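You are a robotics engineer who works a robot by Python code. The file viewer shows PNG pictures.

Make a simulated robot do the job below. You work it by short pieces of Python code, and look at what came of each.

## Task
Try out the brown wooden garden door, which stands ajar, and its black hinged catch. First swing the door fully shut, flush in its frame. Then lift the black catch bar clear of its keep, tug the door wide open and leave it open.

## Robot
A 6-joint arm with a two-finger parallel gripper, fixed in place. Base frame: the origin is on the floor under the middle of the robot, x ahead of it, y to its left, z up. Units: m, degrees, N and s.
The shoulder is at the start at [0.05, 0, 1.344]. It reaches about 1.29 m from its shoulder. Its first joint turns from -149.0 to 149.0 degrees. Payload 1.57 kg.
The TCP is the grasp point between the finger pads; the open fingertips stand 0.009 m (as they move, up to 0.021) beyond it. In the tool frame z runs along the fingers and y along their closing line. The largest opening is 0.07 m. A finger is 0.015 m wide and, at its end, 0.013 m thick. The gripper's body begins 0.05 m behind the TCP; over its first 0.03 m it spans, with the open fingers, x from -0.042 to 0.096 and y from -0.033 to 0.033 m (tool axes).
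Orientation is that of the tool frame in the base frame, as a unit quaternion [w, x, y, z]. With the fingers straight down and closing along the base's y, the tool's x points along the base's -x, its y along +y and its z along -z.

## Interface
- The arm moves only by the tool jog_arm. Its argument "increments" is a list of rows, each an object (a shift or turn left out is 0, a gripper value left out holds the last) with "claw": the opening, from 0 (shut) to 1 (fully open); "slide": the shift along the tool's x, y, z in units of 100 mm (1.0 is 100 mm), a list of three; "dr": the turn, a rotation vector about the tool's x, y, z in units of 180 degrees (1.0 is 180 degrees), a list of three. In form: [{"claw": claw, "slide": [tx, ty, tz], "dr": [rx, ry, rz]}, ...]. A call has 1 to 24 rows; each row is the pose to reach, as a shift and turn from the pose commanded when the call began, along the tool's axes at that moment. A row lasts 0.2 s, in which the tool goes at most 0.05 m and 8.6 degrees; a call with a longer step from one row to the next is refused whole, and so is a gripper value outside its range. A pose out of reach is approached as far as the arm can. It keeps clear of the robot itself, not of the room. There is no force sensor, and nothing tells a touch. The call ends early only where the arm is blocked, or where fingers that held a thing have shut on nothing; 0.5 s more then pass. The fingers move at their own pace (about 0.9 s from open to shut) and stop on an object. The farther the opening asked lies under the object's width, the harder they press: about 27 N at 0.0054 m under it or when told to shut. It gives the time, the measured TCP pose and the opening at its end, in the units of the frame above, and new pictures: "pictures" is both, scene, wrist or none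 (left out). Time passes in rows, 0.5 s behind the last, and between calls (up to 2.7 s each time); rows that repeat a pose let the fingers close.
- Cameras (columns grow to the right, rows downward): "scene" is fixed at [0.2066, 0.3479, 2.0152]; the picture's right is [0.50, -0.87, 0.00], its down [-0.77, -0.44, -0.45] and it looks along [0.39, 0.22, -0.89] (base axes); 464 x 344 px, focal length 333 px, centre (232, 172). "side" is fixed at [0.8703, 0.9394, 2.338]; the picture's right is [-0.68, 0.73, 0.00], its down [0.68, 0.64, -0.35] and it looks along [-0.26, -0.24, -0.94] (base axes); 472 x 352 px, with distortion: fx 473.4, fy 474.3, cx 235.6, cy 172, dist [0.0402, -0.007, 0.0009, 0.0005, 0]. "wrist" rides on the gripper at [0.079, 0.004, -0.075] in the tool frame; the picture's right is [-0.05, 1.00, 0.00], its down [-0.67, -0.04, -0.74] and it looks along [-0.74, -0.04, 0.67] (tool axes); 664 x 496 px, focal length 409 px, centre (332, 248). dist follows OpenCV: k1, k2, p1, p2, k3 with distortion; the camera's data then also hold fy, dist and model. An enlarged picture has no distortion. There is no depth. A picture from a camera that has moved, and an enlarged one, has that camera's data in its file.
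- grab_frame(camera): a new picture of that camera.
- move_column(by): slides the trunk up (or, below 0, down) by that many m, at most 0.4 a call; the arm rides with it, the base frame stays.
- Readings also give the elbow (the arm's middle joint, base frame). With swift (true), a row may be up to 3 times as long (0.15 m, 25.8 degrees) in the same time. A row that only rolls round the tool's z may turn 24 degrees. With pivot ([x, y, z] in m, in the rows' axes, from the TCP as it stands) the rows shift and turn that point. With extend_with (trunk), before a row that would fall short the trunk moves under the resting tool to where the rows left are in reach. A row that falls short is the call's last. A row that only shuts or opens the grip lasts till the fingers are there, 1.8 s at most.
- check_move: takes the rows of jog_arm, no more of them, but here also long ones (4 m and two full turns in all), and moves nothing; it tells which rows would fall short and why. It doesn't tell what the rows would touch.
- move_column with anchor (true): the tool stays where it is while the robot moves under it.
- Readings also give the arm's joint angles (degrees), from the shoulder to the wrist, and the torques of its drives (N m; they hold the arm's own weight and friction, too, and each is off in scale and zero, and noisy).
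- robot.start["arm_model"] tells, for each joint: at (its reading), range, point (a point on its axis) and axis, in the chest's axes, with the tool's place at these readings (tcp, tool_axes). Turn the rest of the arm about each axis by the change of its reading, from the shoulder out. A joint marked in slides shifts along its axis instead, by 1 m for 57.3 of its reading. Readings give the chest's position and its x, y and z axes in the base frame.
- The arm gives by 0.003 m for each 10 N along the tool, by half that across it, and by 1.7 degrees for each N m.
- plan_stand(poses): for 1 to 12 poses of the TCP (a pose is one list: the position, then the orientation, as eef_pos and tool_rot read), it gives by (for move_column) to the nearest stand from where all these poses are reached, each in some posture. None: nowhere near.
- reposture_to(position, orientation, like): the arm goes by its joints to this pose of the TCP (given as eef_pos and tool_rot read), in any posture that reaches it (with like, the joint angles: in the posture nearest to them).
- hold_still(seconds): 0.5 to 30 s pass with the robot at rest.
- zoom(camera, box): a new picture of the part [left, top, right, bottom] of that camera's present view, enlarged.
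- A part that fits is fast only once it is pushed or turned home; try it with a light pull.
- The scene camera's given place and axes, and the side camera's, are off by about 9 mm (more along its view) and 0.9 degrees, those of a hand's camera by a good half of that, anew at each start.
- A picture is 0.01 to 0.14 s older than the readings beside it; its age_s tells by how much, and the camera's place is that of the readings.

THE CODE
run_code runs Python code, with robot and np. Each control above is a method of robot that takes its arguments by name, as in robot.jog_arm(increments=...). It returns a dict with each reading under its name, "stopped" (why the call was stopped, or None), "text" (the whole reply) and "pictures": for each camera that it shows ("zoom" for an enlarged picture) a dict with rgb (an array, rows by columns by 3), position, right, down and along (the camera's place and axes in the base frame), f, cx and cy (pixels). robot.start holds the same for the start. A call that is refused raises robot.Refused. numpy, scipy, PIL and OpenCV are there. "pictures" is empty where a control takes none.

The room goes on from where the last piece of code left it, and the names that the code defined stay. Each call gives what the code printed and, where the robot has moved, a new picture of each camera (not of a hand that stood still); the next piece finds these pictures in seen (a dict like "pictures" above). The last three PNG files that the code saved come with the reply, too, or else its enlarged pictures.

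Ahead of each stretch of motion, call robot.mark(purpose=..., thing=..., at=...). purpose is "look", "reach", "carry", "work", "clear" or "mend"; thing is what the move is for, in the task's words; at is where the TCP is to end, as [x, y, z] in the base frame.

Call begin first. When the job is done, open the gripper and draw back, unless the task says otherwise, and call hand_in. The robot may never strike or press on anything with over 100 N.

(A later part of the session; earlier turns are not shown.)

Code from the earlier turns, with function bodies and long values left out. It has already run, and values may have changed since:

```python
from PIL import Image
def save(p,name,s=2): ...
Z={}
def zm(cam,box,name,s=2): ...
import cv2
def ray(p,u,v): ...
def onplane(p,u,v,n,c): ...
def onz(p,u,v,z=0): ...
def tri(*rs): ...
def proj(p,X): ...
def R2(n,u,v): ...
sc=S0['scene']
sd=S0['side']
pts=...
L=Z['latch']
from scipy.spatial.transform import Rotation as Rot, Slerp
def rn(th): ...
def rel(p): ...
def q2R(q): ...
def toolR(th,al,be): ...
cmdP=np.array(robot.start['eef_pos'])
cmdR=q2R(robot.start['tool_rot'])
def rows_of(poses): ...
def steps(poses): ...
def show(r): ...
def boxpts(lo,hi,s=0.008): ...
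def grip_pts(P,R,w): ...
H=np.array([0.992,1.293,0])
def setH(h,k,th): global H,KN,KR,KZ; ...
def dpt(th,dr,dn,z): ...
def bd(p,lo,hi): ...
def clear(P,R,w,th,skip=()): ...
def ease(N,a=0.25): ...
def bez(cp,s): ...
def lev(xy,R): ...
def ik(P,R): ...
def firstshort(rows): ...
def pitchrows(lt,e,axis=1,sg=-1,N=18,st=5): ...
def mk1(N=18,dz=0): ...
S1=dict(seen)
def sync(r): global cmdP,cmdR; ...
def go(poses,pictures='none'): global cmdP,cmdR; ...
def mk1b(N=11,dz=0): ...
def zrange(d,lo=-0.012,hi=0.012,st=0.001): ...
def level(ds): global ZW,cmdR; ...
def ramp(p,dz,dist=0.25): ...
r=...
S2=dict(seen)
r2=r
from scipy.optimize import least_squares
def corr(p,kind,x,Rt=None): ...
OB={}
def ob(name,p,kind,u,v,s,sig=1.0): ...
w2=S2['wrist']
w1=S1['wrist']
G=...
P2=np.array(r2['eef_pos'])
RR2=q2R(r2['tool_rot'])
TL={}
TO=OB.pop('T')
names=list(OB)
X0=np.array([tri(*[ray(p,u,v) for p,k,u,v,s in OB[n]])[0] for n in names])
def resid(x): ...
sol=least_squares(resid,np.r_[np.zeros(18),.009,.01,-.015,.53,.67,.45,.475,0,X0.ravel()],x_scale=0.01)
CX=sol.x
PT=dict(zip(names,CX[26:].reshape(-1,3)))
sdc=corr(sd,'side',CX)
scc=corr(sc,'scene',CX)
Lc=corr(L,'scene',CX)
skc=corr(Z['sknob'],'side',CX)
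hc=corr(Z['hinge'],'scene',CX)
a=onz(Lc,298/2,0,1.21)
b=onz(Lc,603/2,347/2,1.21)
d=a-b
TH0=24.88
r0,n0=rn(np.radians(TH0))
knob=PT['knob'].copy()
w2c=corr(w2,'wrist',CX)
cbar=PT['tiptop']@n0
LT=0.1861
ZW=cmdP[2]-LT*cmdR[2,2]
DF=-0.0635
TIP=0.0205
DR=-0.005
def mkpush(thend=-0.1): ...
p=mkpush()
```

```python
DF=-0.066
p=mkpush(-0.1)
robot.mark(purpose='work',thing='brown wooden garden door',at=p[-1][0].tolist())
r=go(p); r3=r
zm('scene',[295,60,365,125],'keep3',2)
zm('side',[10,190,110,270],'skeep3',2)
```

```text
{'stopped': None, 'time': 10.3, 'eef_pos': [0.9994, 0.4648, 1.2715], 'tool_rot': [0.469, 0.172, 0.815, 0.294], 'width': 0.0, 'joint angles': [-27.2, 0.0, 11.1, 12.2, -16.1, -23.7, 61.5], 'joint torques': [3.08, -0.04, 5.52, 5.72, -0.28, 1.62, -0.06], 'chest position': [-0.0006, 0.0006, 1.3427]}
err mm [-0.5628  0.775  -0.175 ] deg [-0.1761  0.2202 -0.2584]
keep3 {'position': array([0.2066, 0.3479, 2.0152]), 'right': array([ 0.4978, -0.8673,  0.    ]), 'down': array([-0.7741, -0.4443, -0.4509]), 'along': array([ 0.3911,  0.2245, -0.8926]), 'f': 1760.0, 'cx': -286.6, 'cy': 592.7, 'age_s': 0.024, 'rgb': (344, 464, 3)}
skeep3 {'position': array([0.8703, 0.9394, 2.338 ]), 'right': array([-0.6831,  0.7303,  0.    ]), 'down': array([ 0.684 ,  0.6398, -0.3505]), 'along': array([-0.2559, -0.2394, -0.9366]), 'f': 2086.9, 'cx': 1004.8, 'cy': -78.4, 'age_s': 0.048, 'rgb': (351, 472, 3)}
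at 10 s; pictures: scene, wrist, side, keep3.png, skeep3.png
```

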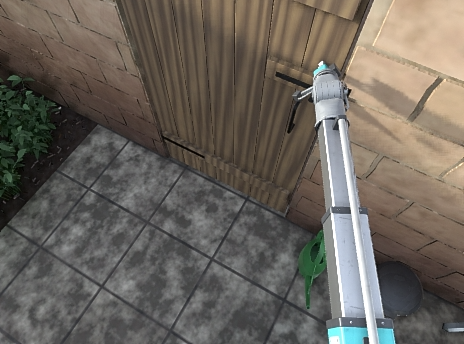

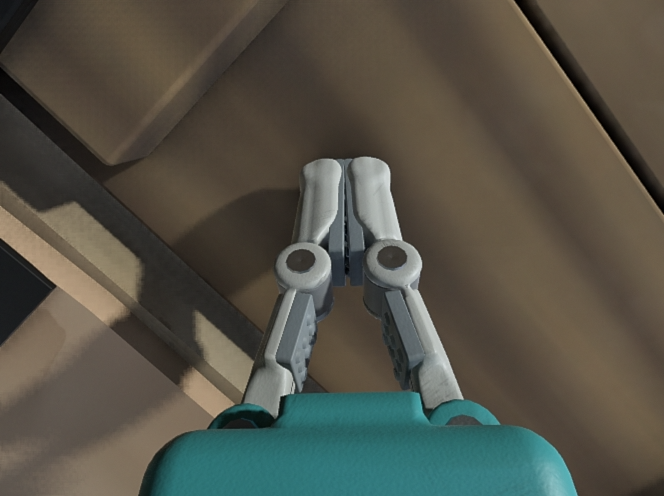

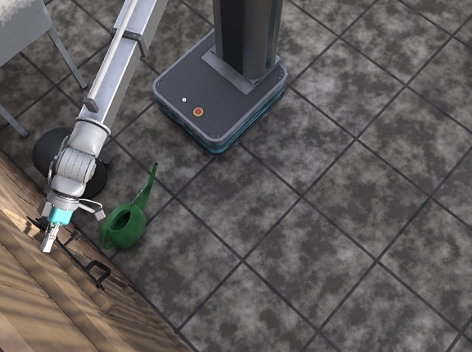

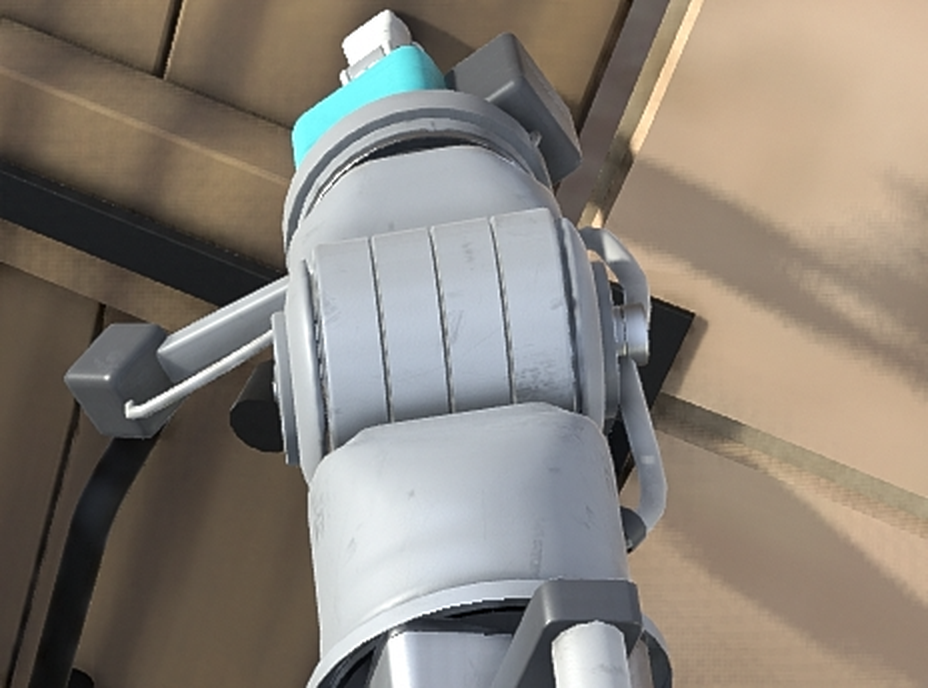

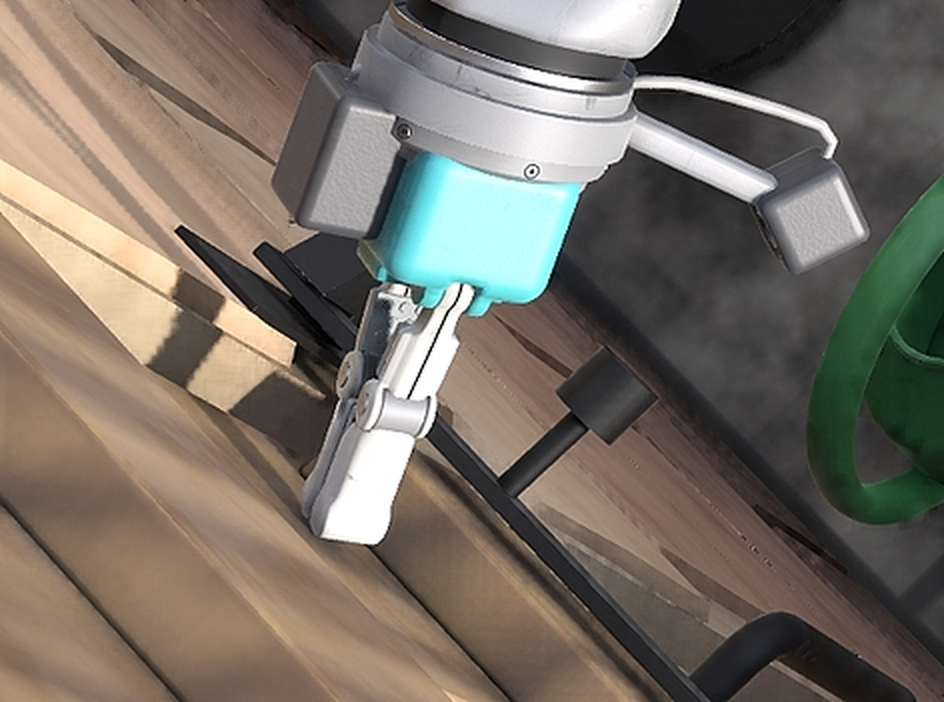

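```python
S3=dict(seen)
sk3=corr(Z['skeep3'],'side',CX);k3=corr(Z['keep3'],'scene',CX);w3=corr(S3['wrist'],'wrist',CX)
print('knob front centre',tri(ray(k3,258/2,423/2),ray(sk3,632/2,371/2)))
for z in (1.17,1.175,1.18,1.19): print(z,'knob',onz(sk3,607/2,396/2,z),'base',onz(sk3,508/2,490/2,z))
for x in (0.987,0.989,0.991,0.993): print(x,'bar tip top front',onplane(sk3,267/2,242/2,[1,0,0],x))
print('plate top R (ref)',proj(sk3,PT['plate top R'])*2,'ramp top R',proj(sk3,PT['ramp top R'])*2)
print('plate top L',tri(ray(w3,56,287),ray(corr(Z['keep'],'scene',CX),243,74.5),ray(corr(Z['skeep'],'side',CX),148.5,207.5)),PT['plate top L'])
print('block',onplane(w3,112,165,[1,0,0],1.0))
zm('side',[25,205,60,235],'tip3',2)
zm('scene',[260,45,330,110],'piv3',2)
save(S3['wrist'],'w3.png',2)
```

```text
knob front centre (array([0.9393, 0.4644, 1.1779]), [0.0006, 0.0006])
1.17 knob [0.9496 0.4611 1.17  ] base [0.9861 0.4618 1.17  ]
1.175 knob [0.9493 0.4631 1.175 ] base [0.9856 0.4638 1.175 ]
1.18 knob [0.9489 0.4652 1.18  ] base [0.9851 0.4659 1.18  ]
1.19 knob [0.9483 0.4693 1.19  ] base [0.9841 0.47   1.19  ]
0.987 bar tip top front [0.987  0.3608 1.1806]
0.989 bar tip top front [0.989  0.3508 1.1606]
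0.991 bar tip top front [0.991  0.3408 1.1407]
0.993 bar tip top front [0.993  0.3308 1.1207]
plate top R (ref) [175.749  229.9923] ramp top R [285.4482 251.9263]
plate top L (array([0.9951, 0.396 , 1.2293]), [0.0021, 0.0017, 0.0024]) [0.9973 0.3956 1.2248]
block [1.     0.4302 1.2193]
tip3 {'position': array([0.8703, 0.9394, 2.338 ]), 'right': array([-0.6831,  0.7303,  0.    ]), 'down': array([ 0.684 ,  0.6398, -0.3505]), 'along': array([-0.2559, -0.2394, -0.9366]), 'f': 5555.6, 'cx': 2487.5, 'cy': -382.5, 'age_s': 0.048, 'rgb': (351, 472, 3)}
piv3 {'position': array([0.2066, 0.3479, 2.0152]), 'right': array([ 0.4978, -0.8673,  0.    ]), 'down': array([-0.7741, -0.4443, -0.4509]), 'along': array([ 0.3911,  0.2245, -0.8926]), 'f': 1760.0, 'cx': -101.4, 'cy': 672.1, 'age_s': 0.024, 'rgb': (344, 464, 3)}
at 10 s; pictures: tip3.png, piv3.png, w3.png
```

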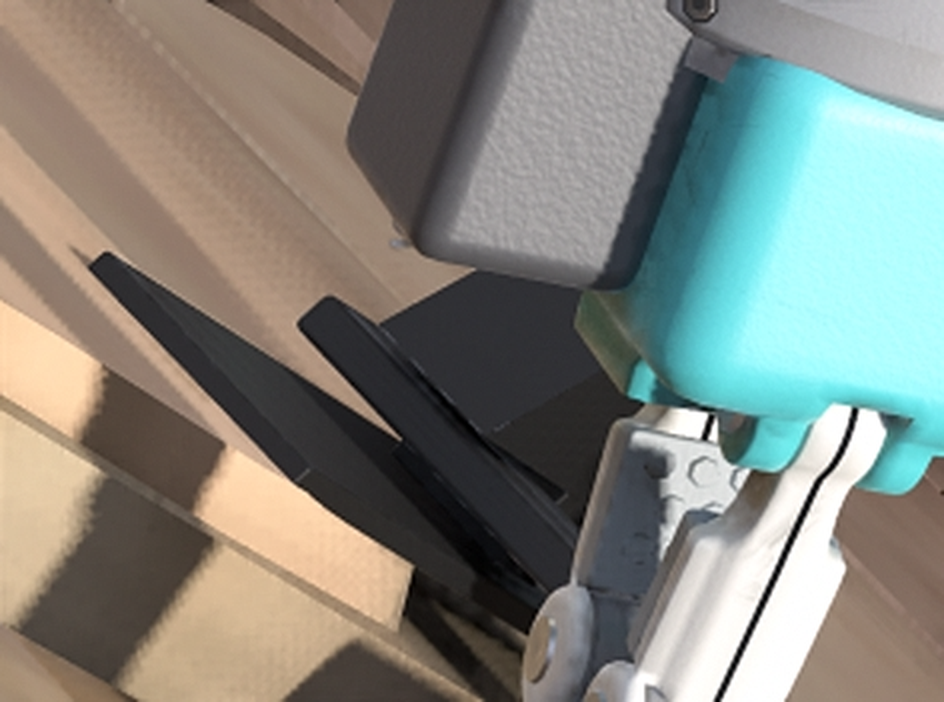

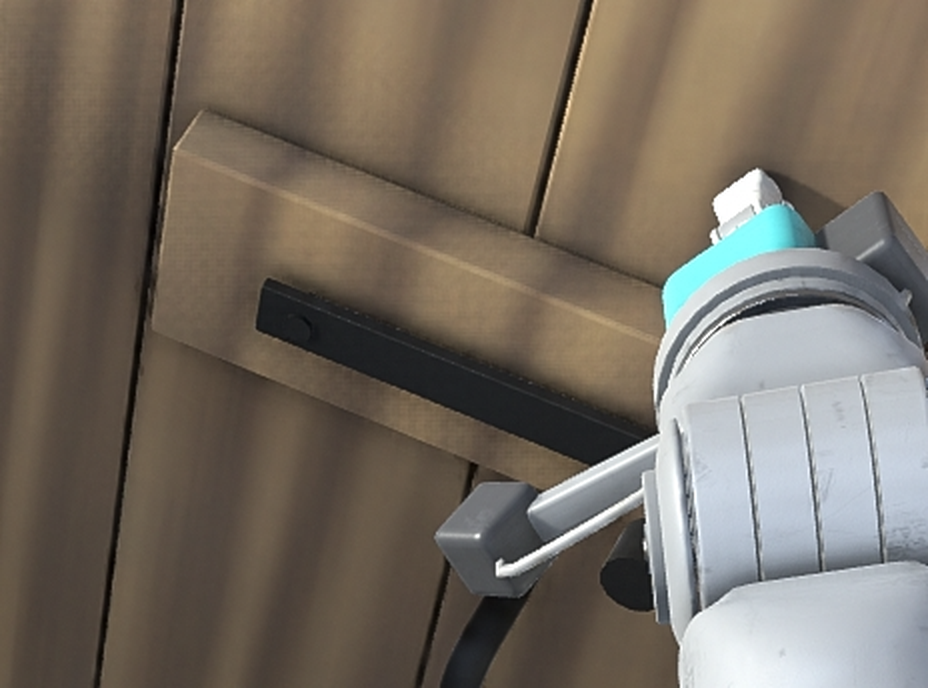

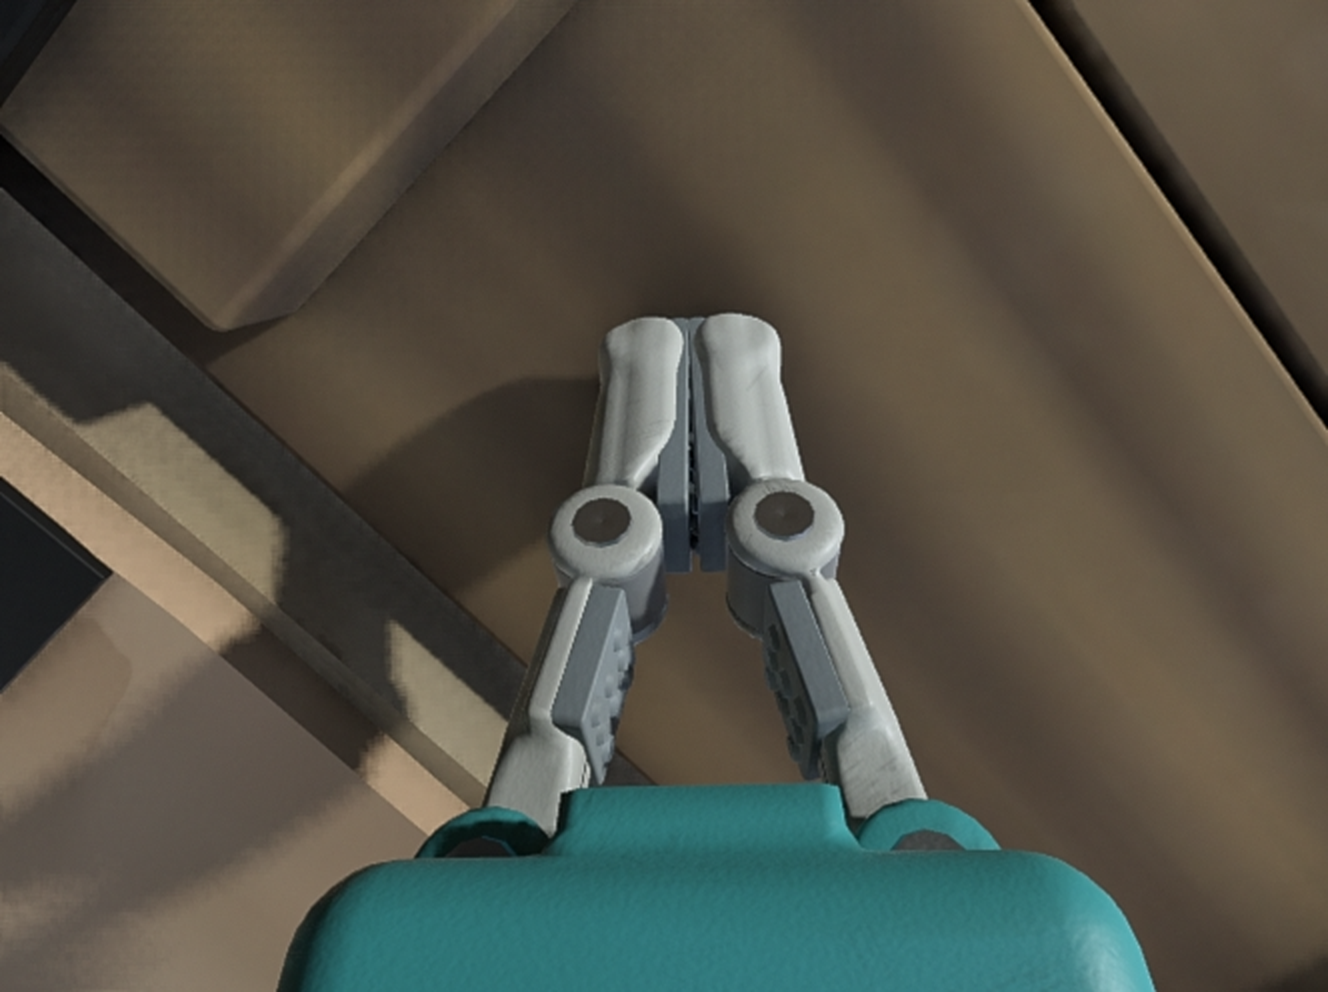

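```python
zm('scene',[140,105,220,175],'hinge3',2)
zm('side',[70,240,130,300],'handle3',2)
save(S3['scene'],'scene3.png',3)
```

```text
hinge3 {'position': array([0.2066, 0.3479, 2.0152]), 'right': array([ 0.4978, -0.8673,  0.    ]), 'down': array([-0.7741, -0.4443, -0.4509]), 'along': array([ 0.3911,  0.2245, -0.8926]), 'f': 1634.3, 'cx': 487.5, 'cy': 329.3, 'age_s': 0.024, 'rgb': (344, 464, 3)}
handle3 {'position': array([0.8703, 0.9394, 2.338 ]), 'right': array([-0.6831,  0.7303,  0.    ]), 'down': array([ 0.684 ,  0.6398, -0.3505]), 'along': array([-0.2559, -0.2394, -0.9366]), 'f': 2785.4, 'cx': 1029.5, 'cy': -396.9, 'age_s': 0.048, 'rgb': (351, 472, 3)}
at 10 s; pictures: hinge3.png, handle3.png, scene3.png
```

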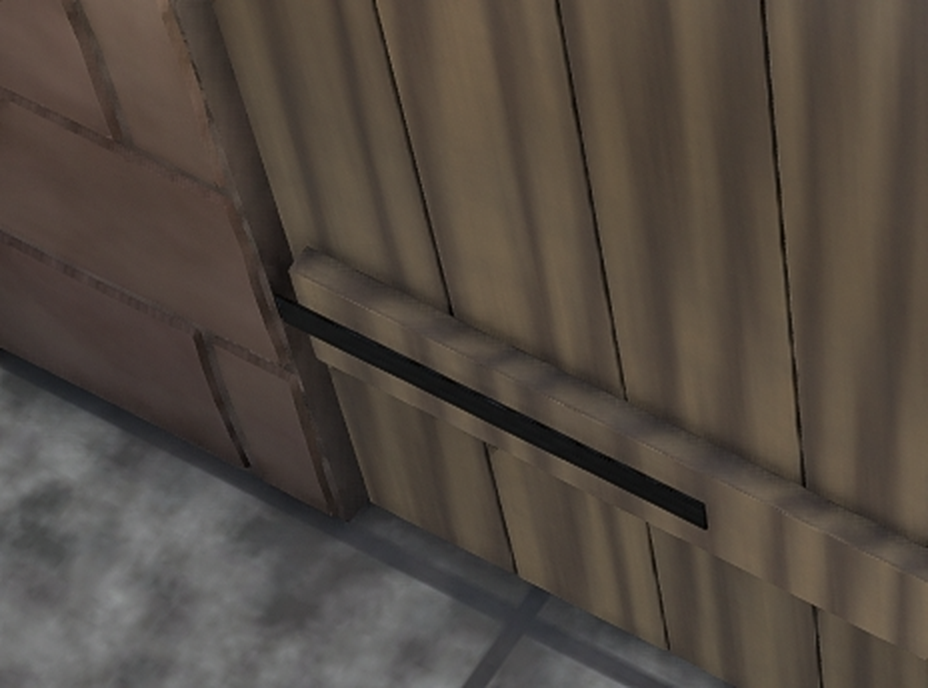

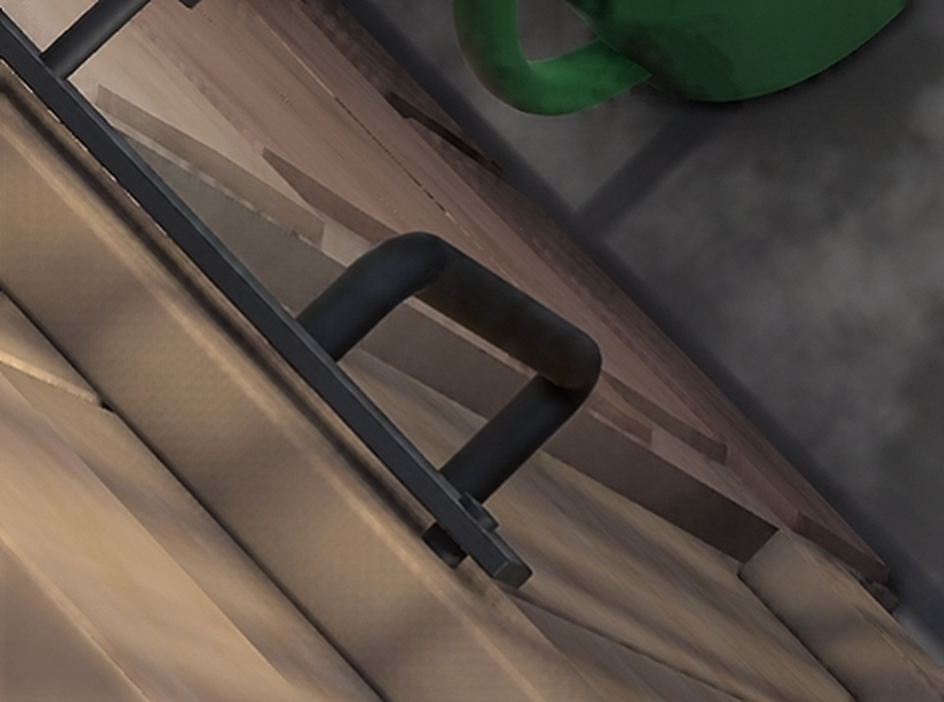

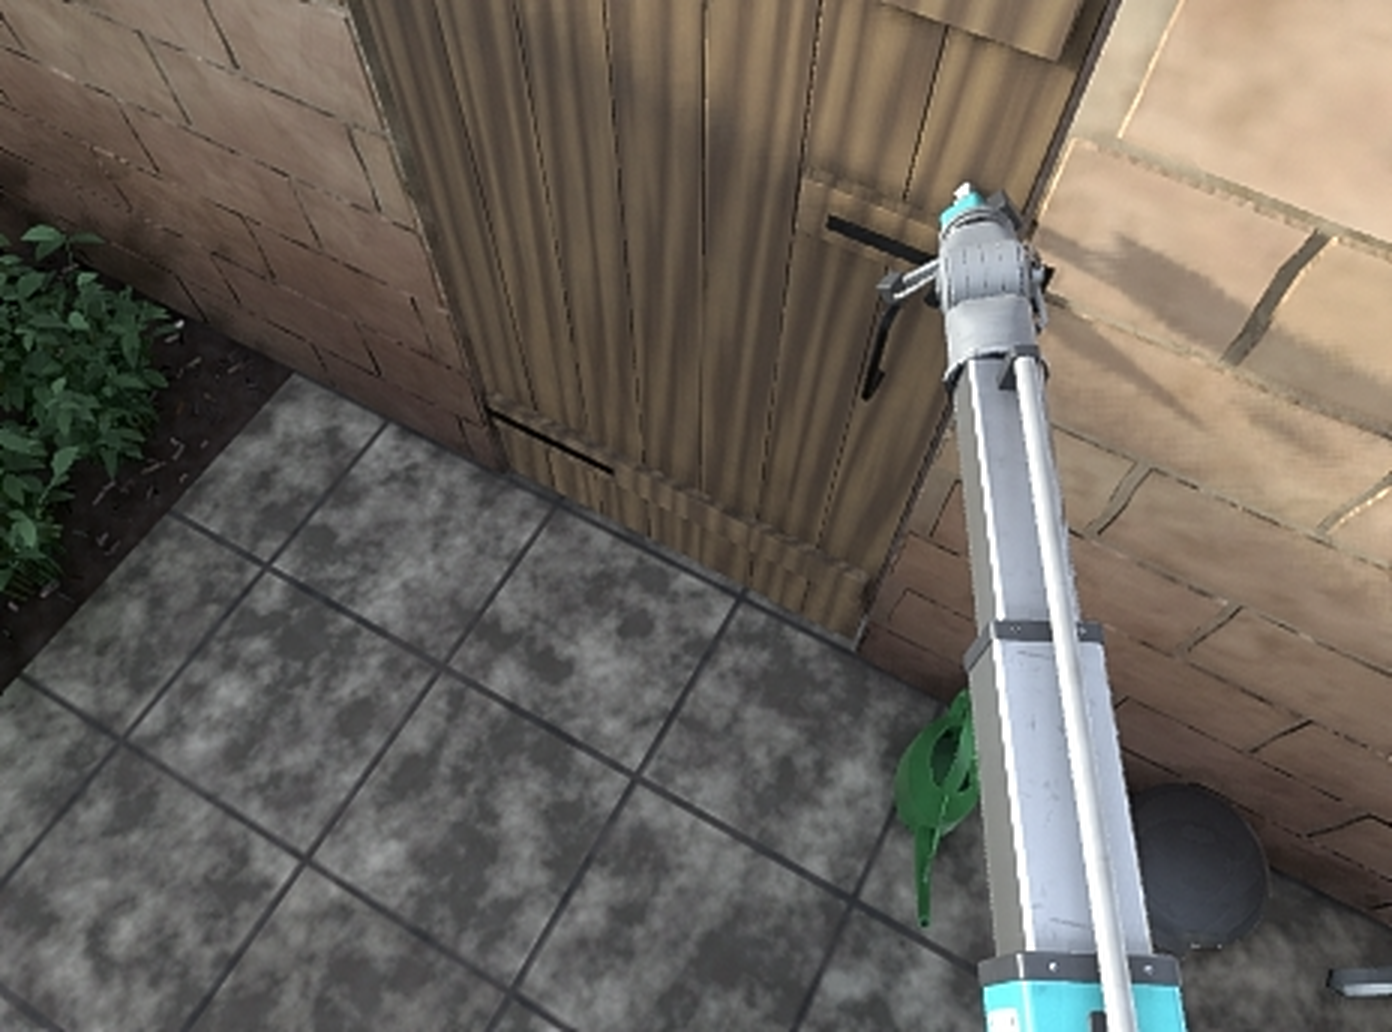

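```python
DO={}
for n in ('knob','htop','tiptop','tipbot','block','ledge'): DO[n]=[o+(1,) for o in OB.pop(n)]
def dob(name,pose,p,kind,u,v,s,sig=1.0):
    ob('_',p,kind,u,v,s,sig); DO.setdefault(name,[]).append(OB.pop('_')[0]+(pose,))
Hn,H3,P3z,hd3,SK3,K3,W3=Z['hinge'],Z['hinge3'],Z['piv3'],Z['handle3'],Z['skeep3'],Z['keep3'],S3['wrist']
for n,a,c in [('llb',(374,232),(306,245)),('llf',(349,246),(289,270)),('strap',(583,592),(707,529)),('g1',(453,331),(452,316)),('g2',(547,456),(625,401)),('g3',(651,591),(805,487))]:
    dob(n,1,Hn,'scene',*a,2,1.2);dob(n,0,H3,'scene',*c,2,1.2)
for n,a,c in [('bltb',(826,5),(203,110)),('bltf',(781,33),(173,149)),('blbf',(791,160),(152,329))]:
    dob(n,1,Hn,'scene',*a,2);dob(n,0,P3z,'scene',*c,2)
for n,a,c,d in [('endtop',(222,85),(262,288),(509,562)),('endbot',(224,116),(256,329),(532,573)),('pivot',(241,127),(297,331),(481,510))]:
    dob(n,1,L,'scene',*a,2);dob(n,0,P3z,'scene',*c,2);dob(n,0,hd3,'side',*d,2,1.5)
dob('knob',0,SK3,'side',607,396,2)
dob('kf',1,L,'scene',364,458,2);dob('kf',1,Z['sknob'],'side',463,165,2);dob('kf',0,K3,'scene',258,423,2,1.5);dob('kf',0,SK3,'side',632,371,2)
dob('block',0,W3,'wrist',222,331,2,3);dob('brb',1,L,'scene',603,347,2);dob('brb',0,W3,'wrist',298,313,2,3)
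dob('ledge',0,S3['scene'],'scene',1057,61,3);dob('tiptop',0,SK3,'side',267,242,2);dob('htop',0,hd3,'side',420,262,2,3)
ob('plate top L',W3,'wrist',110,575,2,4)
GG=[g+(r2,) for g in G]+[(SK3,'side',364,410,(-1,1),r3),(SK3,'side',346,374,(-1,-1),r3)]
def Rz(a): c,s=np.cos(a),np.sin(a); return np.array([[c,-s,0],[s,c,0],[0,0,1]])
def fit(angs):
    global CX,PT,DP
    names=list(OB);dn=list(DO);na=len(angs)
    X0=[tri(*[ray(p,u,v) for p,k,u,v,s in OB[n]])[0] for n in names]
    for n in dn:
        rs=[]
        for p,k,u,v,s,j in DO[n]:
            o,d=ray(corr(p,k,CX),u,v);M=Rz(np.radians(([0]+angs)[j]));rs.append((H+M@(o-H),M@d))
        X0.append(tri(*rs)[0])
    def resid(x):
        out=list(x[0:3]/.008)+list(x[3:6]/.011)+list(x[6:9]/.008)+list(x[9:12]/.011)+list(x[12:15]/.004)+list(x[15:18]/.007)
        g=x[18:21];t=x[21:26];h=np.r_[x[26:28],0];an=np.r_[0,x[28:28+na]];X=x[28+na:].reshape(-1,3)
        for n,Xi in zip(names,X):
            for p,k,u,v,s in OB[n]: out+=list((proj(corr(p,k,x),Xi)-[u,v])/s)
            if n[0]=='F': out.append(Xi[2]/.004)
        for n,Xi in zip(dn,X[len(names):]):
            for p,k,u,v,s,j in DO[n]: out+=list((proj(corr(p,k,x),h+Rz(-an[j])@(Xi-h))-[u,v])/s)
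        for p,k,u,v,(a,b),rr in GG: out+=list((proj(corr(p,k,x),np.array(rr['eef_pos'])+q2R(rr['tool_rot'])@(g*[a,b,1]))-[(u+.5)/2,(v+.5)/2])/1.5)
        for i,(p,k,u,v,s) in enumerate(TO):
            q=Rz(t[4])@[TL[i][0]*t[2],TL[i][1]*t[3],0]+[t[0],t[1],0]
            out+=list((proj(corr(p,k,x),q)-[u,v])/s)
        return np.array(out)
    sol=least_squares(resid,np.r_[CX[:26],H[:2],np.radians(angs),np.ravel(X0)],x_scale=0.01,max_nfev=12)
    CX=sol.x;sig=np.sqrt(np.diag(np.linalg.inv(sol.jac.T@sol.jac)))
    print('rms',np.sqrt(np.mean(sol.fun**2)),np.abs(sol.fun).max())
    for i in (0,6,12): print(CX[i:i+3],np.degrees(CX[i+3:i+6]))
    print('hinge',CX[26:28],sig[26:28],'angles',np.degrees(CX[28:28+na]),'tile yaw',np.degrees(CX[25]))
    X=CX[28+na:].reshape(-1,3);PT=dict(zip(names,X));DP=dict(zip(dn,X[len(names):]))
fit([25.0])
for n in DP: print(n,DP[n])
for n in PT: print(n,PT[n])
```

```text
rms 0.4576772004681063 1.487466167904043
[-0.0058 -0.0101  0.0094] [ 0.494  -0.8628 -0.5589]
[ 0.0054 -0.0034 -0.0004] [-0.1262 -0.0223  0.2949]
[-0.0035 -0.0016  0.0033] [-0.5966 -0.2718  0.4107]
hinge [0.9926 1.2867] [0.0021 0.0065] angles [24.9587] tile yaw 0.09337825016674191
knob [0.954  0.4619 1.1791]
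htop [0.9728 0.5124 1.0703]
tiptop [0.9915 0.3603 1.1868]
tipbot [0.9921 0.36   1.1674]
block [1.0007 0.4325 1.2179]
ledge [1.0022 0.4321 1.4495]
llb [1.0191 1.2718 0.3512]
llf [0.9981 1.2698 0.3528]
strap [0.9961 0.9722 0.2899]
g1 [1.0202 1.165  0.352 ]
g2 [1.0188 1.0392 0.3552]
g3 [1.0209 0.9141 0.3526]
bltb [1.0204 0.6499 1.2189]
bltf [1.0014 0.6506 1.2175]
blbf [1.0011 0.6506 1.1401]
endtop [0.9911 0.6108 1.1869]
endbot [0.9912 0.6107 1.1685]
pivot [0.989  0.5964 1.178 ]
kf [0.945  0.4619 1.179 ]
brb [1.0211 0.4323 1.2184]
ramp top L [0.9897 0.3855 1.1899]
ramp top R [0.9894 0.3677 1.1899]
ramp tip L [0.9338 0.3851 1.1567]
ramp tip R [0.9335 0.3675 1.1574]
plate top L [1.002  0.393  1.2276]
plate top R [1.0025 0.3597 1.2279]
plate bot L [1.0012 0.3932 1.1174]
F1 [0.5509 0.6726 0.0009]
Fj [ 1.0116  0.3983 -0.0001]
at 10 s; pictures: none, as the robot has not moved
```

```python
setH([0.992,1.288],np.array([0.9515,0.463,1.1785]),0.0);print(KR,KN)
DB={'slab':([-.83,-.098,-1.1],[.052,-.067,.7]),'block':([-.189,-.067,-.04],[.030,-.047,.04]),'ledge':([-.81,-.067,.27],[.030,-.047,.37]),'bar':([-.149,-.043,-.01],[.102,-.037,.01]),'knob':([-.0115,-.0095,-.0115],[.0115,.0095,.0115]),'stem':([-.004,-.037,-.004],[.004,0,.004]),'handle':([-.06,-.067,-.27],[-.04,-.01,-.10])}
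AL,BE=20,45
Rg=toolR(0,AL,BE); Ppre=dpt(0,0,0.045,0)
def mkpre(N=8):
    s=ease(N,0.3); sl=Slerp([0,1],Rot.from_matrix([cmdR,Rg])); out=[]
    for i,si in enumerate(s):
        R=sl(si).as_matrix(); u=np.sin(si*np.pi/2)
        out.append((lev(cmdP+(Ppre-cmdP)*u,R),R,0.75*np.clip((i-1)/5,0,1)))
    return out
p=mkpre();print(steps(p))
for P,R,c in p: print(P,c,ik(P,R),clear(P,R,c*.07,0)[:2])
print(robot.check_move(increments=rows_of(p))['text'])
SKIP=[('fingers','knob'),('fingers','stem')]
print('grasp',clear(dpt(0,0,0,KZ),Rg,0.052,0,SKIP),ik(dpt(0,0,0,KZ),Rg),'trunk by',KZ-LT*Rg[2,2]-ZW)
for th in (10,20,30,40,50,60,66,70,72,73,74):
    P=dpt(th,0,0,KZ);R=toolR(th,AL,BE);print(th,P,ik(P,R),[c for c in clear(P,R,0.023,th,SKIP+[(a,b) for a in('fingers','body') for b in DB])][:1])
```

```text
0.825 0.04049999999999998
[(0.008, 2.0), (0.021, 5.3), (0.024, 6.4), (0.021, 6.4), (0.016, 6.4), (0.011, 6.4), (0.005, 5.2), (0.001, 2.0)]
[0.9925 0.4639 1.2678] 0.0 [-26.9902   0.8808 -10.7917 -24.2872  56.7456] [(0.004, 'fingers', 'slab'), (0.019, 'body', 'wall')]
[0.9737 0.4637 1.2582] 0.0 [-26.6491   0.8678   0.129  -27.0855  47.1855] [(0.021, 'fingers', 'block'), (0.024, 'fingers', 'slab')]
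[0.9523 0.4635 1.2477] 0.15000000000000002 [-26.1694   0.8554  10.7334 -31.3987  38.2186] [(0.028, 'fingers', 'block'), (0.031, 'fingers', 'knob')]
[0.9338 0.4633 1.2384] 0.30000000000000004 [-25.5965   0.8475  19.0071 -36.4372  31.5679] [(0.018, 'fingers', 'knob'), (0.027, 'fingers', 'stem')]
[0.9195 0.4631 1.2306] 0.44999999999999996 [-24.9207   0.8453  25.536  -41.9751  26.6398] [(0.014, 'fingers', 'knob'), (0.027, 'fingers', 'stem')]
[0.9102 0.463  1.2244] 0.6000000000000001 [-24.1477   0.8495  30.7815 -47.8512  22.9694] [(0.018, 'fingers', 'knob'), (0.031, 'fingers', 'stem')]
[0.9068 0.463  1.2205] 0.75 [-23.4509   0.8579  34.3833 -52.8702  20.6521] [(0.023, 'fingers', 'knob'), (0.035, 'fingers', 'stem')]
[0.9065 0.463  1.2193] 0.75 [-23.1711   0.8624  35.6329 -54.8385  19.897 ] [(0.024, 'fingers', 'knob'), (0.035, 'fingers', 'stem')]
every row is in reach
grasp [(0.014, 'fingers', 'keep'), (0.018, 'body', 'bar'), (0.018, 'body', 'wall')] [-22.0488   0.904   36.2651 -55.4974  18.7901] trunk by -0.040798893369677236
10 [0.8089 0.4826 1.1785] [-28.8601   0.7704  24.5001 -46.904   37.4139] [(0.079, 'arm', 'bar')]
20 [0.6718 0.5266 1.1785] [-39.748    0.6759   3.3862 -41.7303  66.5851] [(0.073, 'arm', 'bar')]
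30 [0.5444 0.5938 1.1785] [-53.9456   0.6414 -22.1162 -45.8267 101.3688] [(0.079, 'arm', 'bar')]
40 [0.4307 0.682  1.1785] [-68.1091   0.6771 -38.662  -58.3156 127.8334] [(0.083, 'arm', 'bar')]
50 [0.334  0.7887 1.1785] [-78.9271   0.7724 -45.8123 -72.4214 144.7576] [(0.076, 'arm', 'bar')]
60 [0.2573 0.9106 1.1785] [-85.6747   0.9064 -48.1404 -84.7082 156.3944] [(0.069, 'arm', 'bar')]
66 [0.2219 0.9894 1.1785] [-88.1049   0.9978 -48.3511 -91.0023 162.0096] [(0.065, 'arm', 'bar')]
70 [0.2029 1.0439 1.1785] [-89.194    1.0615 -48.1792 -94.801  165.401 ] [(0.063, 'arm', 'slab')]
72 [0.1949 1.0716 1.1785] [-89.6025   1.0939 -48.0187 -96.5938 167.0174] [(0.06, 'arm', 'slab')]
73 [0.1912 1.0855 1.1785] [-89.7758   1.1102 -47.9219 -97.4653 167.8089] [(0.057, 'arm', 'slab')]
74 [0.1878 1.0995 1.1785] [-89.9296   1.1266 -47.8146 -98.321  168.5903] [(0.055, 'arm', 'slab')]
at 10 s; pictures: scene, wrist, side
```

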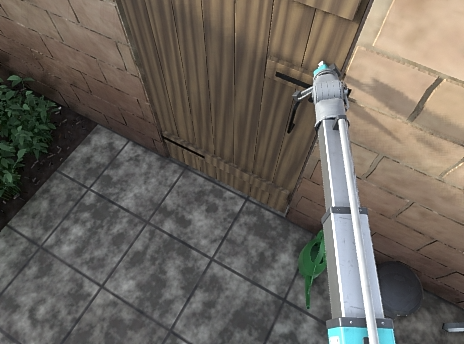

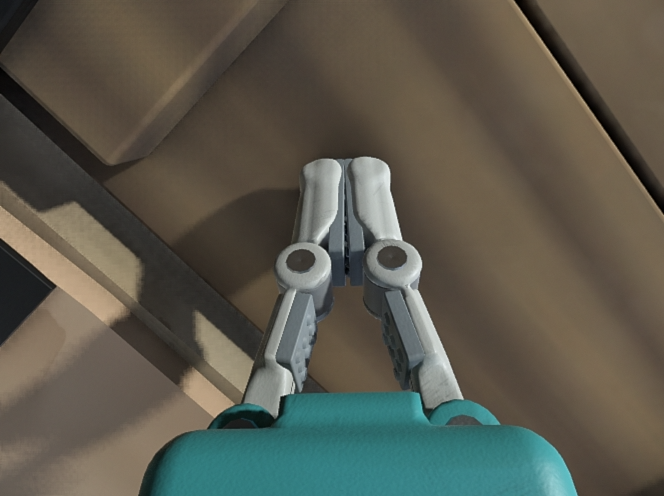

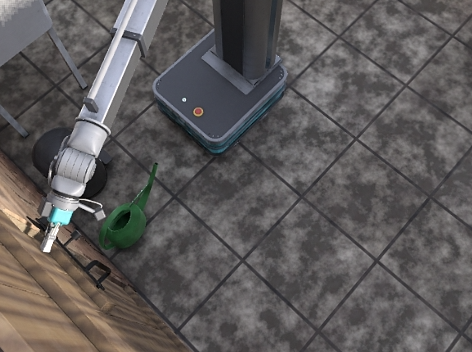

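```python
p=[(P,R,0.68*np.clip((i-2)/4,0,1)) for i,(P,R,c) in enumerate(mkpre())]
robot.mark(purpose='reach',thing='black catch bar',at=dpt(0,0,0,KZ).tolist())
r=go(p); r4=r
if not r['stopped'] and 'out of reach' not in r['text']:
    S4=robot.grab_frame(camera='wrist')['pictures']
    by=float(KZ-r['eef_pos'][2]);print('by',by)
    r=robot.move_column(by=by); cmdP[2]+=by; ZW+=by; show(r); r5=r
    zm('side',[25,185,115,265],'skeep5',2)
    save(S4['wrist'],'w4.png',2)
```

```text
{'stopped': None, 'time': 12.4, 'eef_pos': [0.908, 0.464, 1.2201], 'tool_rot': [0.161, 0.065, 0.91, 0.376], 'width': 0.0474, 'joint angles': [-23.2, 0.0, 10.4, 11.6, 35.5, -54.9, 19.8], 'joint torques': [-0.52, -0.04, 0.06, 0.29, 0.7, 0.56, -0.03], 'chest position': [-0.0001, 0.0006, 1.3425]}
err mm [1.5    1.     0.8011] deg [-0.1285 -0.1127  0.112 ]
by -0.04159999999999986
{'stopped': None, 'time': 13.5, 'eef_pos': [0.9068, 0.4633, 1.1775], 'tool_rot': [0.162, 0.065, 0.91, 0.376], 'width': 0.0474, 'joint angles': [-23.2, 0.0, 10.4, 11.5, 35.6, -54.8, 19.8], 'joint torques': [0.18, -0.02, 0.3, 0.12, 0.57, 0.53, 0.04], 'chest position': [0.0011, 0.0001, 1.301]}
err mm [ 0.3     0.3    -0.1989] deg [-0.1361 -0.2169  0.0688]
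skeep5 {'position': array([0.8703, 0.9394, 2.338 ]), 'right': array([-0.6831,  0.7303,  0.    ]), 'down': array([ 0.684 ,  0.6398, -0.3505]), 'along': array([-0.2559, -0.2394, -0.9366]), 'f': 2086.9, 'cx': 961.8, 'cy': -56.5, 'age_s': 0.054, 'rgb': (351, 472, 3)}
at 13 s; pictures: scene, wrist, side, skeep5.png, w4.png
```

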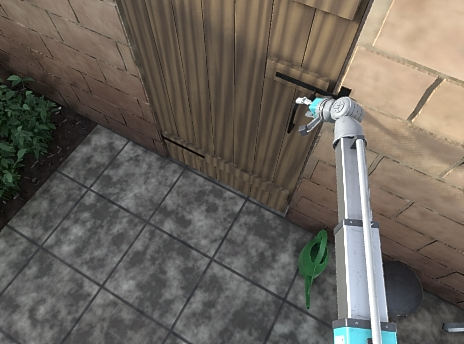

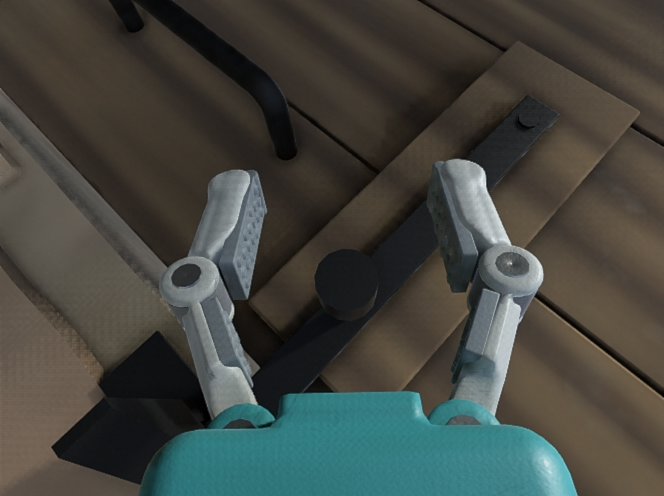

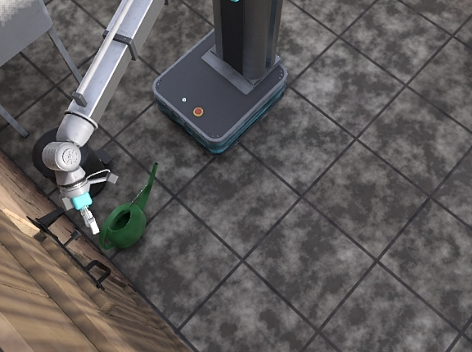

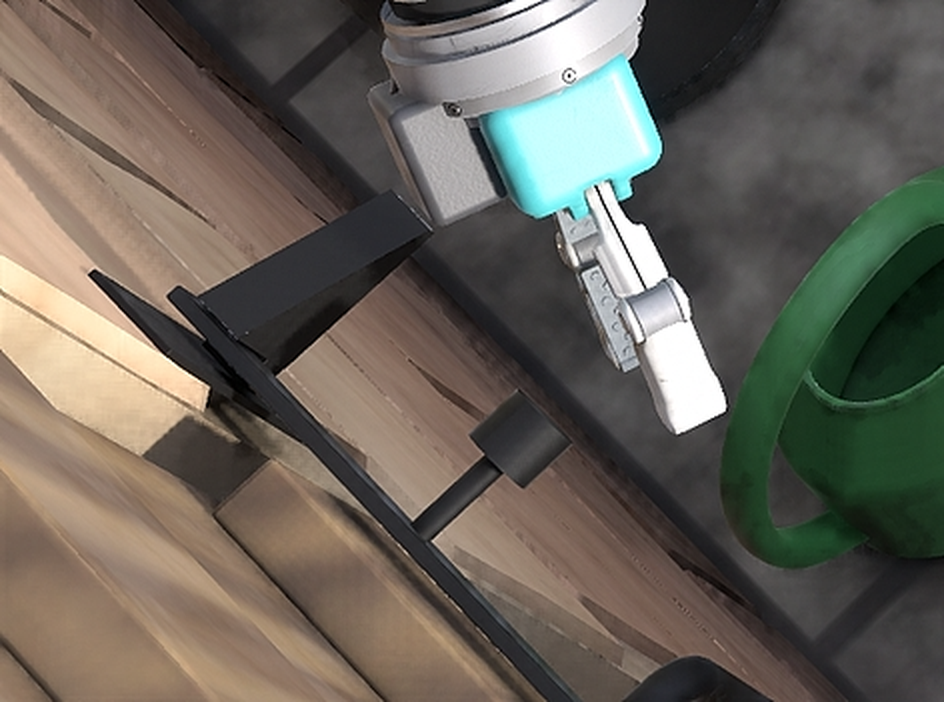

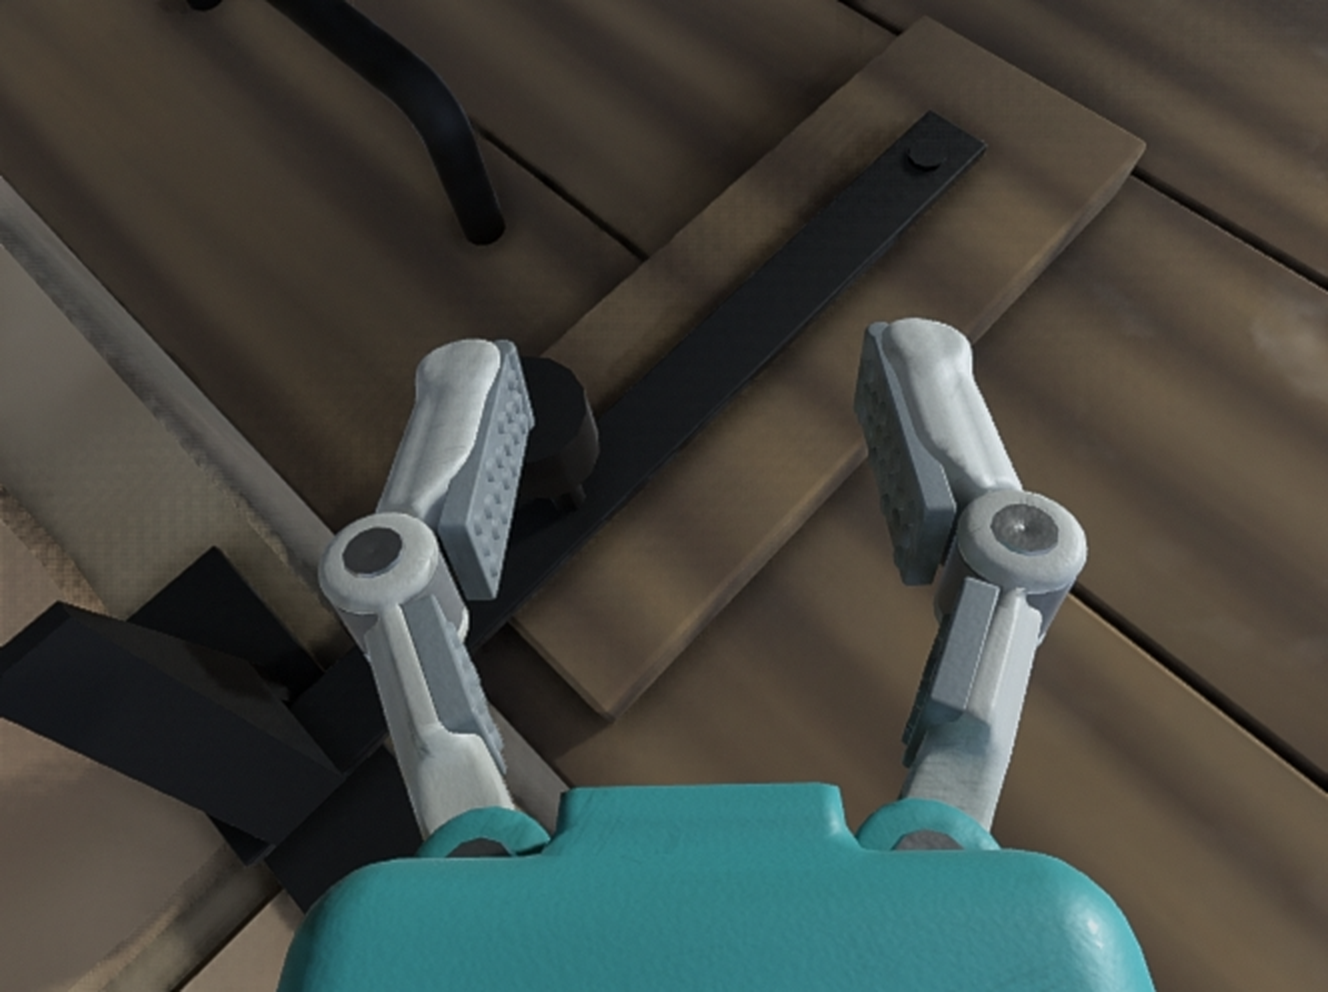

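```python
S5=dict(seen);W4=S4['wrist'];W5=S5['wrist']
print(W4['position'],W5['position'])
for n,uv in dict(blbf=(924,15),bltf=(1146,146),endbot=(929,111),endtop=(985,147),pivot=(925,154),block=(610,718)).items(): dob(n,0,W4,'wrist',*uv,2,2.5)
for n,uv in dict(blbf=(517,41),bltf=(639,113),endbot=(527,95),endtop=(559,115),pivot=(528,117)).items(): dob(n,0,W5,'wrist',*uv,1,2.5)
dob('kf',0,W5,'wrist',346,279,1,2.5)
ob('ramp top L',W4,'wrist',346,775,2,4);ob('ramp top R',W4,'wrist',273,846,2,4);ob('plate bot L',W4,'wrist',215,546,2,3);ob('plate bot L',W5,'wrist',157,330,1,3)
fit([25.0])
for n in ('knob','kf','pivot','tipbot','tiptop','block','bltf'): print(n,DP[n])
print(PT['ramp top L'])
w5=corr(W5,'wrist',CX);print('kf by wrist',onplane(w5,346.5,279.5,[1,0,0],DP['kf'][0]), 'dia',onplane(w5,315,281,[1,0,0],DP['kf'][0])-onplane(w5,378,278,[1,0,0],DP['kf'][0]))
R5=q2R(r5['tool_rot']);P5=np.array(r5['eef_pos'])
print('pins mid',proj(w5,P5+R5@[CX[18],0,-0.02]),'seen',(186+512)/2,(275+262)/2)
sk5=corr(Z['skeep5'],'side',CX)
print('upper finger tip pred',proj(sk5,P5+R5@[0,0.033,0.016])*2,'seen ~(700,420); knob pred',proj(sk5,DP['knob'])*2,'seen (521,439)')
```

```text
[0.8059 0.4357 1.2524] [0.8061 0.4349 1.2108]
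rms 0.4840711991479352 2.08414792908938
[-0.01   -0.0077  0.0131] [ 0.3724 -0.8036 -0.7296]
[ 0.0041 -0.0017  0.0016] [-0.247   0.0315  0.1172]
[-0.0033  0.0011  0.0012] [-0.8359 -0.361   0.1092]
hinge [0.9911 1.2844] [0.0017 0.0057] angles [25.0153] tile yaw -0.0837621879453889
knob [0.9504 0.4603 1.1806]
kf [0.9413 0.4602 1.18  ]
pivot [0.9857 0.595  1.179 ]
tipbot [0.9882 0.3581 1.1698]
tiptop [0.9875 0.3586 1.189 ]
block [0.997  0.4309 1.2201]
bltf [0.9981 0.6492 1.2189]
[0.9859 0.3838 1.1913]
kf by wrist [0.9413 0.4592 1.1796] dia [ 0.     -0.0154 -0.0149]
pins mid [350.0565 266.3095] seen 349.0 268.5
upper finger tip pred [700.7972 422.6621] seen ~(700,420); knob pred [521.749  439.3643] seen (521,439)
at 13 s; pictures: none, as the robot has not moved
```

```python
setH([0.991,1.285],np.array([0.9505,0.460,1.180]),0.0);print(KR,KN)
LB=0.135
def held(th,phi,dn=0,dr=0,al=None):
    al=AL if al is None else al
    ph=np.radians(phi); z=KZ+LB*np.sin(ph)
    be=np.degrees(np.arccos((ZW-z)/(LT*np.cos(np.radians(al)))))
    return dpt(th,dr-LB*(1-np.cos(ph)),dn,z),toolR(th,al,be)
Pg,Rg=held(0,0,-0.001)
sl=Slerp([0,1],Rot.from_matrix([cmdR,Rg]))
p=[(lev(cmdP+(Pg-cmdP)*s,sl(s).as_matrix()),sl(s).as_matrix(),c) for s,c in zip((0.2,0.55,0.87,1.0),(0.68,0.68,0.6,0.52))]+[(Pg,Rg,0.0)]
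print(steps(p),clear(Pg,Rg,0.04,0,SKIP),robot.check_move(increments=rows_of(p))['text'])
for th in (60,66,70,72): print(th,ik(*held(th,10)),ik(*held(th,0)))
robot.mark(purpose='reach',thing='black catch bar',at=Pg.tolist())
r=go(p); r6=r
zm('side',[25,185,115,265],'skeep6',2)
```

```text
0.825 0.04049999999999998
[(0.009, 0.2), (0.016, 0.4), (0.014, 0.3), (0.006, 0.1), (0.0, 0.0)] [(0.016, 'body', 'bar'), (0.016, 'fingers', 'keep'), (0.018, 'body', 'wall')] every row is in reach
60 [-86.7413   0.8927 -57.8972 -81.8944 161.9313] [-85.8421   0.9021 -49.0667 -84.4407 156.9536]
66 [-89.1598   0.9866 -58.2506 -89.043  166.3943] [-88.274    0.9938 -49.2949 -90.8267 162.4672]
70 [-90.2233   1.0519 -58.195  -93.3483 169.0607] [-89.3602   1.0577 -49.135  -94.6789 165.7928]
72 [-90.6157   1.085  -58.0986 -95.3805 170.3269] [-89.7666   1.0902 -48.9807 -96.4967 167.3772]
{'stopped': None, 'time': 15.2, 'eef_pos': [0.9523, 0.4599, 1.1825], 'tool_rot': [0.16, 0.066, 0.907, 0.385], 'width': 0.0211, 'joint angles': [-21.7, 0.0, 11.6, 12.7, 37.6, -55.4, 17.9], 'joint torques': [-1.26, -0.04, 1.34, 1.33, 0.99, 0.84, 0.02], 'chest position': [0.0013, 0.0001, 1.3011]}
err mm [ 0.8 -0.1  2.5] deg [-0.0915 -0.0906  0.1926]
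skeep6 {'position': array([0.8703, 0.9394, 2.338 ]), 'right': array([-0.6831,  0.7303,  0.    ]), 'down': array([ 0.684 ,  0.6398, -0.3505]), 'along': array([-0.2559, -0.2394, -0.9366]), 'f': 2086.9, 'cx': 961.8, 'cy': -56.5, 'age_s': 0.032, 'rgb': (351, 472, 3)}
at 15 s; pictures: scene, wrist, side, skeep6.png
```

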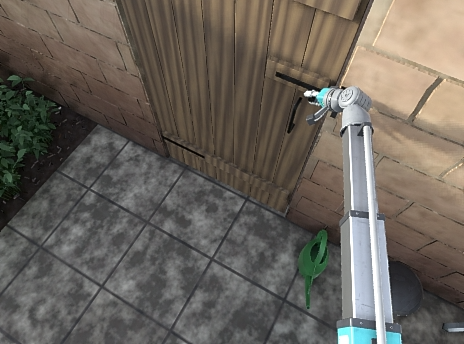

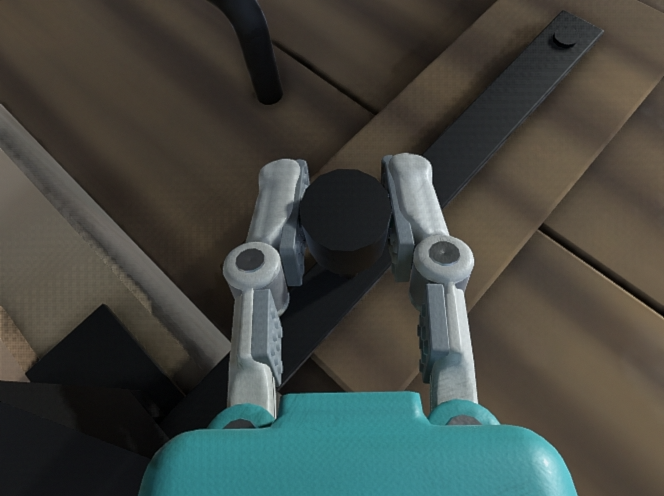

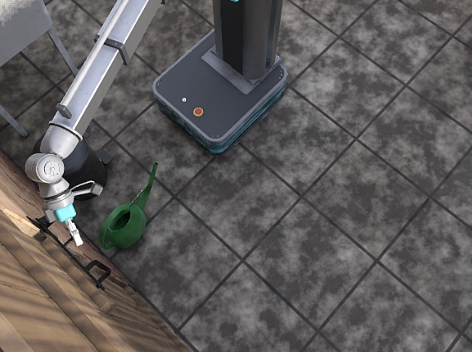

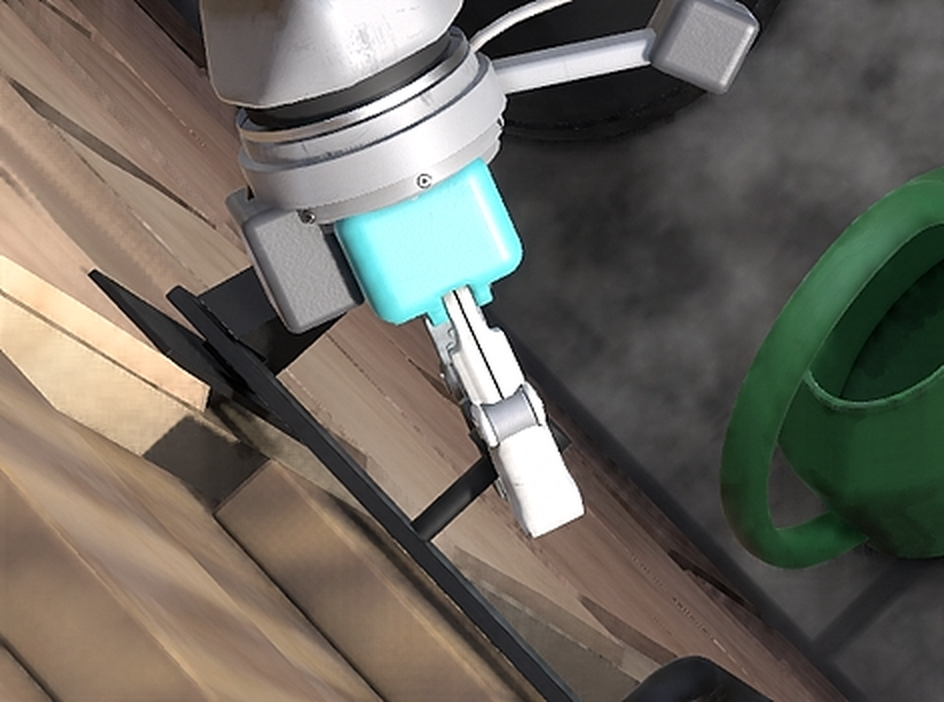

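```python
S6=dict(seen)
p=[held(0,ph,-0.001)+(0.0,) for ph in (1.5,4.5,7.5,9.5,10.2)]
print(steps(p),robot.check_move(increments=rows_of(p))['text'])
robot.mark(purpose='work',thing='black catch bar',at=p[-1][0].tolist())
r=go(p); r7=r
zm('side',[25,185,115,265],'skeep7',2)
W7=robot.grab_frame(camera='wrist')['pictures']['wrist']
def bright(p,name,g=0.55,s=2):
    im=Image.fromarray((255*(p['rgb']/255.)**g).astype('uint8'));im.resize((im.width*s,im.height*s),Image.LANCZOS).save(name)
bright(W7,'w7.png')
```

```text
[(0.004, 1.6), (0.007, 3.1), (0.007, 2.9), (0.005, 1.9), (0.002, 0.6)] every row is in reach
{'stopped': None, 'time': 16.5, 'eef_pos': [0.9528, 0.4605, 1.2017], 'tool_rot': [0.154, 0.079, 0.872, 0.458], 'width': 0.0211, 'joint angles': [-20.8, 0.0, 11.4, 12.5, 48.4, -53.6, 14.3], 'joint torques': [-4.13, -0.05, 1.37, 1.13, 2.02, 0.75, 0.0], 'chest position': [0.0019, -0.0003, 1.301]}
err mm [ 1.3    -1.6336 -2.2064] deg [-0.7483 -0.1175  0.1621]
skeep7 {'position': array([0.8703, 0.9394, 2.338 ]), 'right': array([-0.6831,  0.7303,  0.    ]), 'down': array([ 0.684 ,  0.6398, -0.3505]), 'along': array([-0.2559, -0.2394, -0.9366]), 'f': 2086.9, 'cx': 961.8, 'cy': -56.5, 'age_s': 0.027, 'rgb': (351, 472, 3)}
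at 17 s; pictures: scene, wrist, side, skeep7.png, w7.png
```

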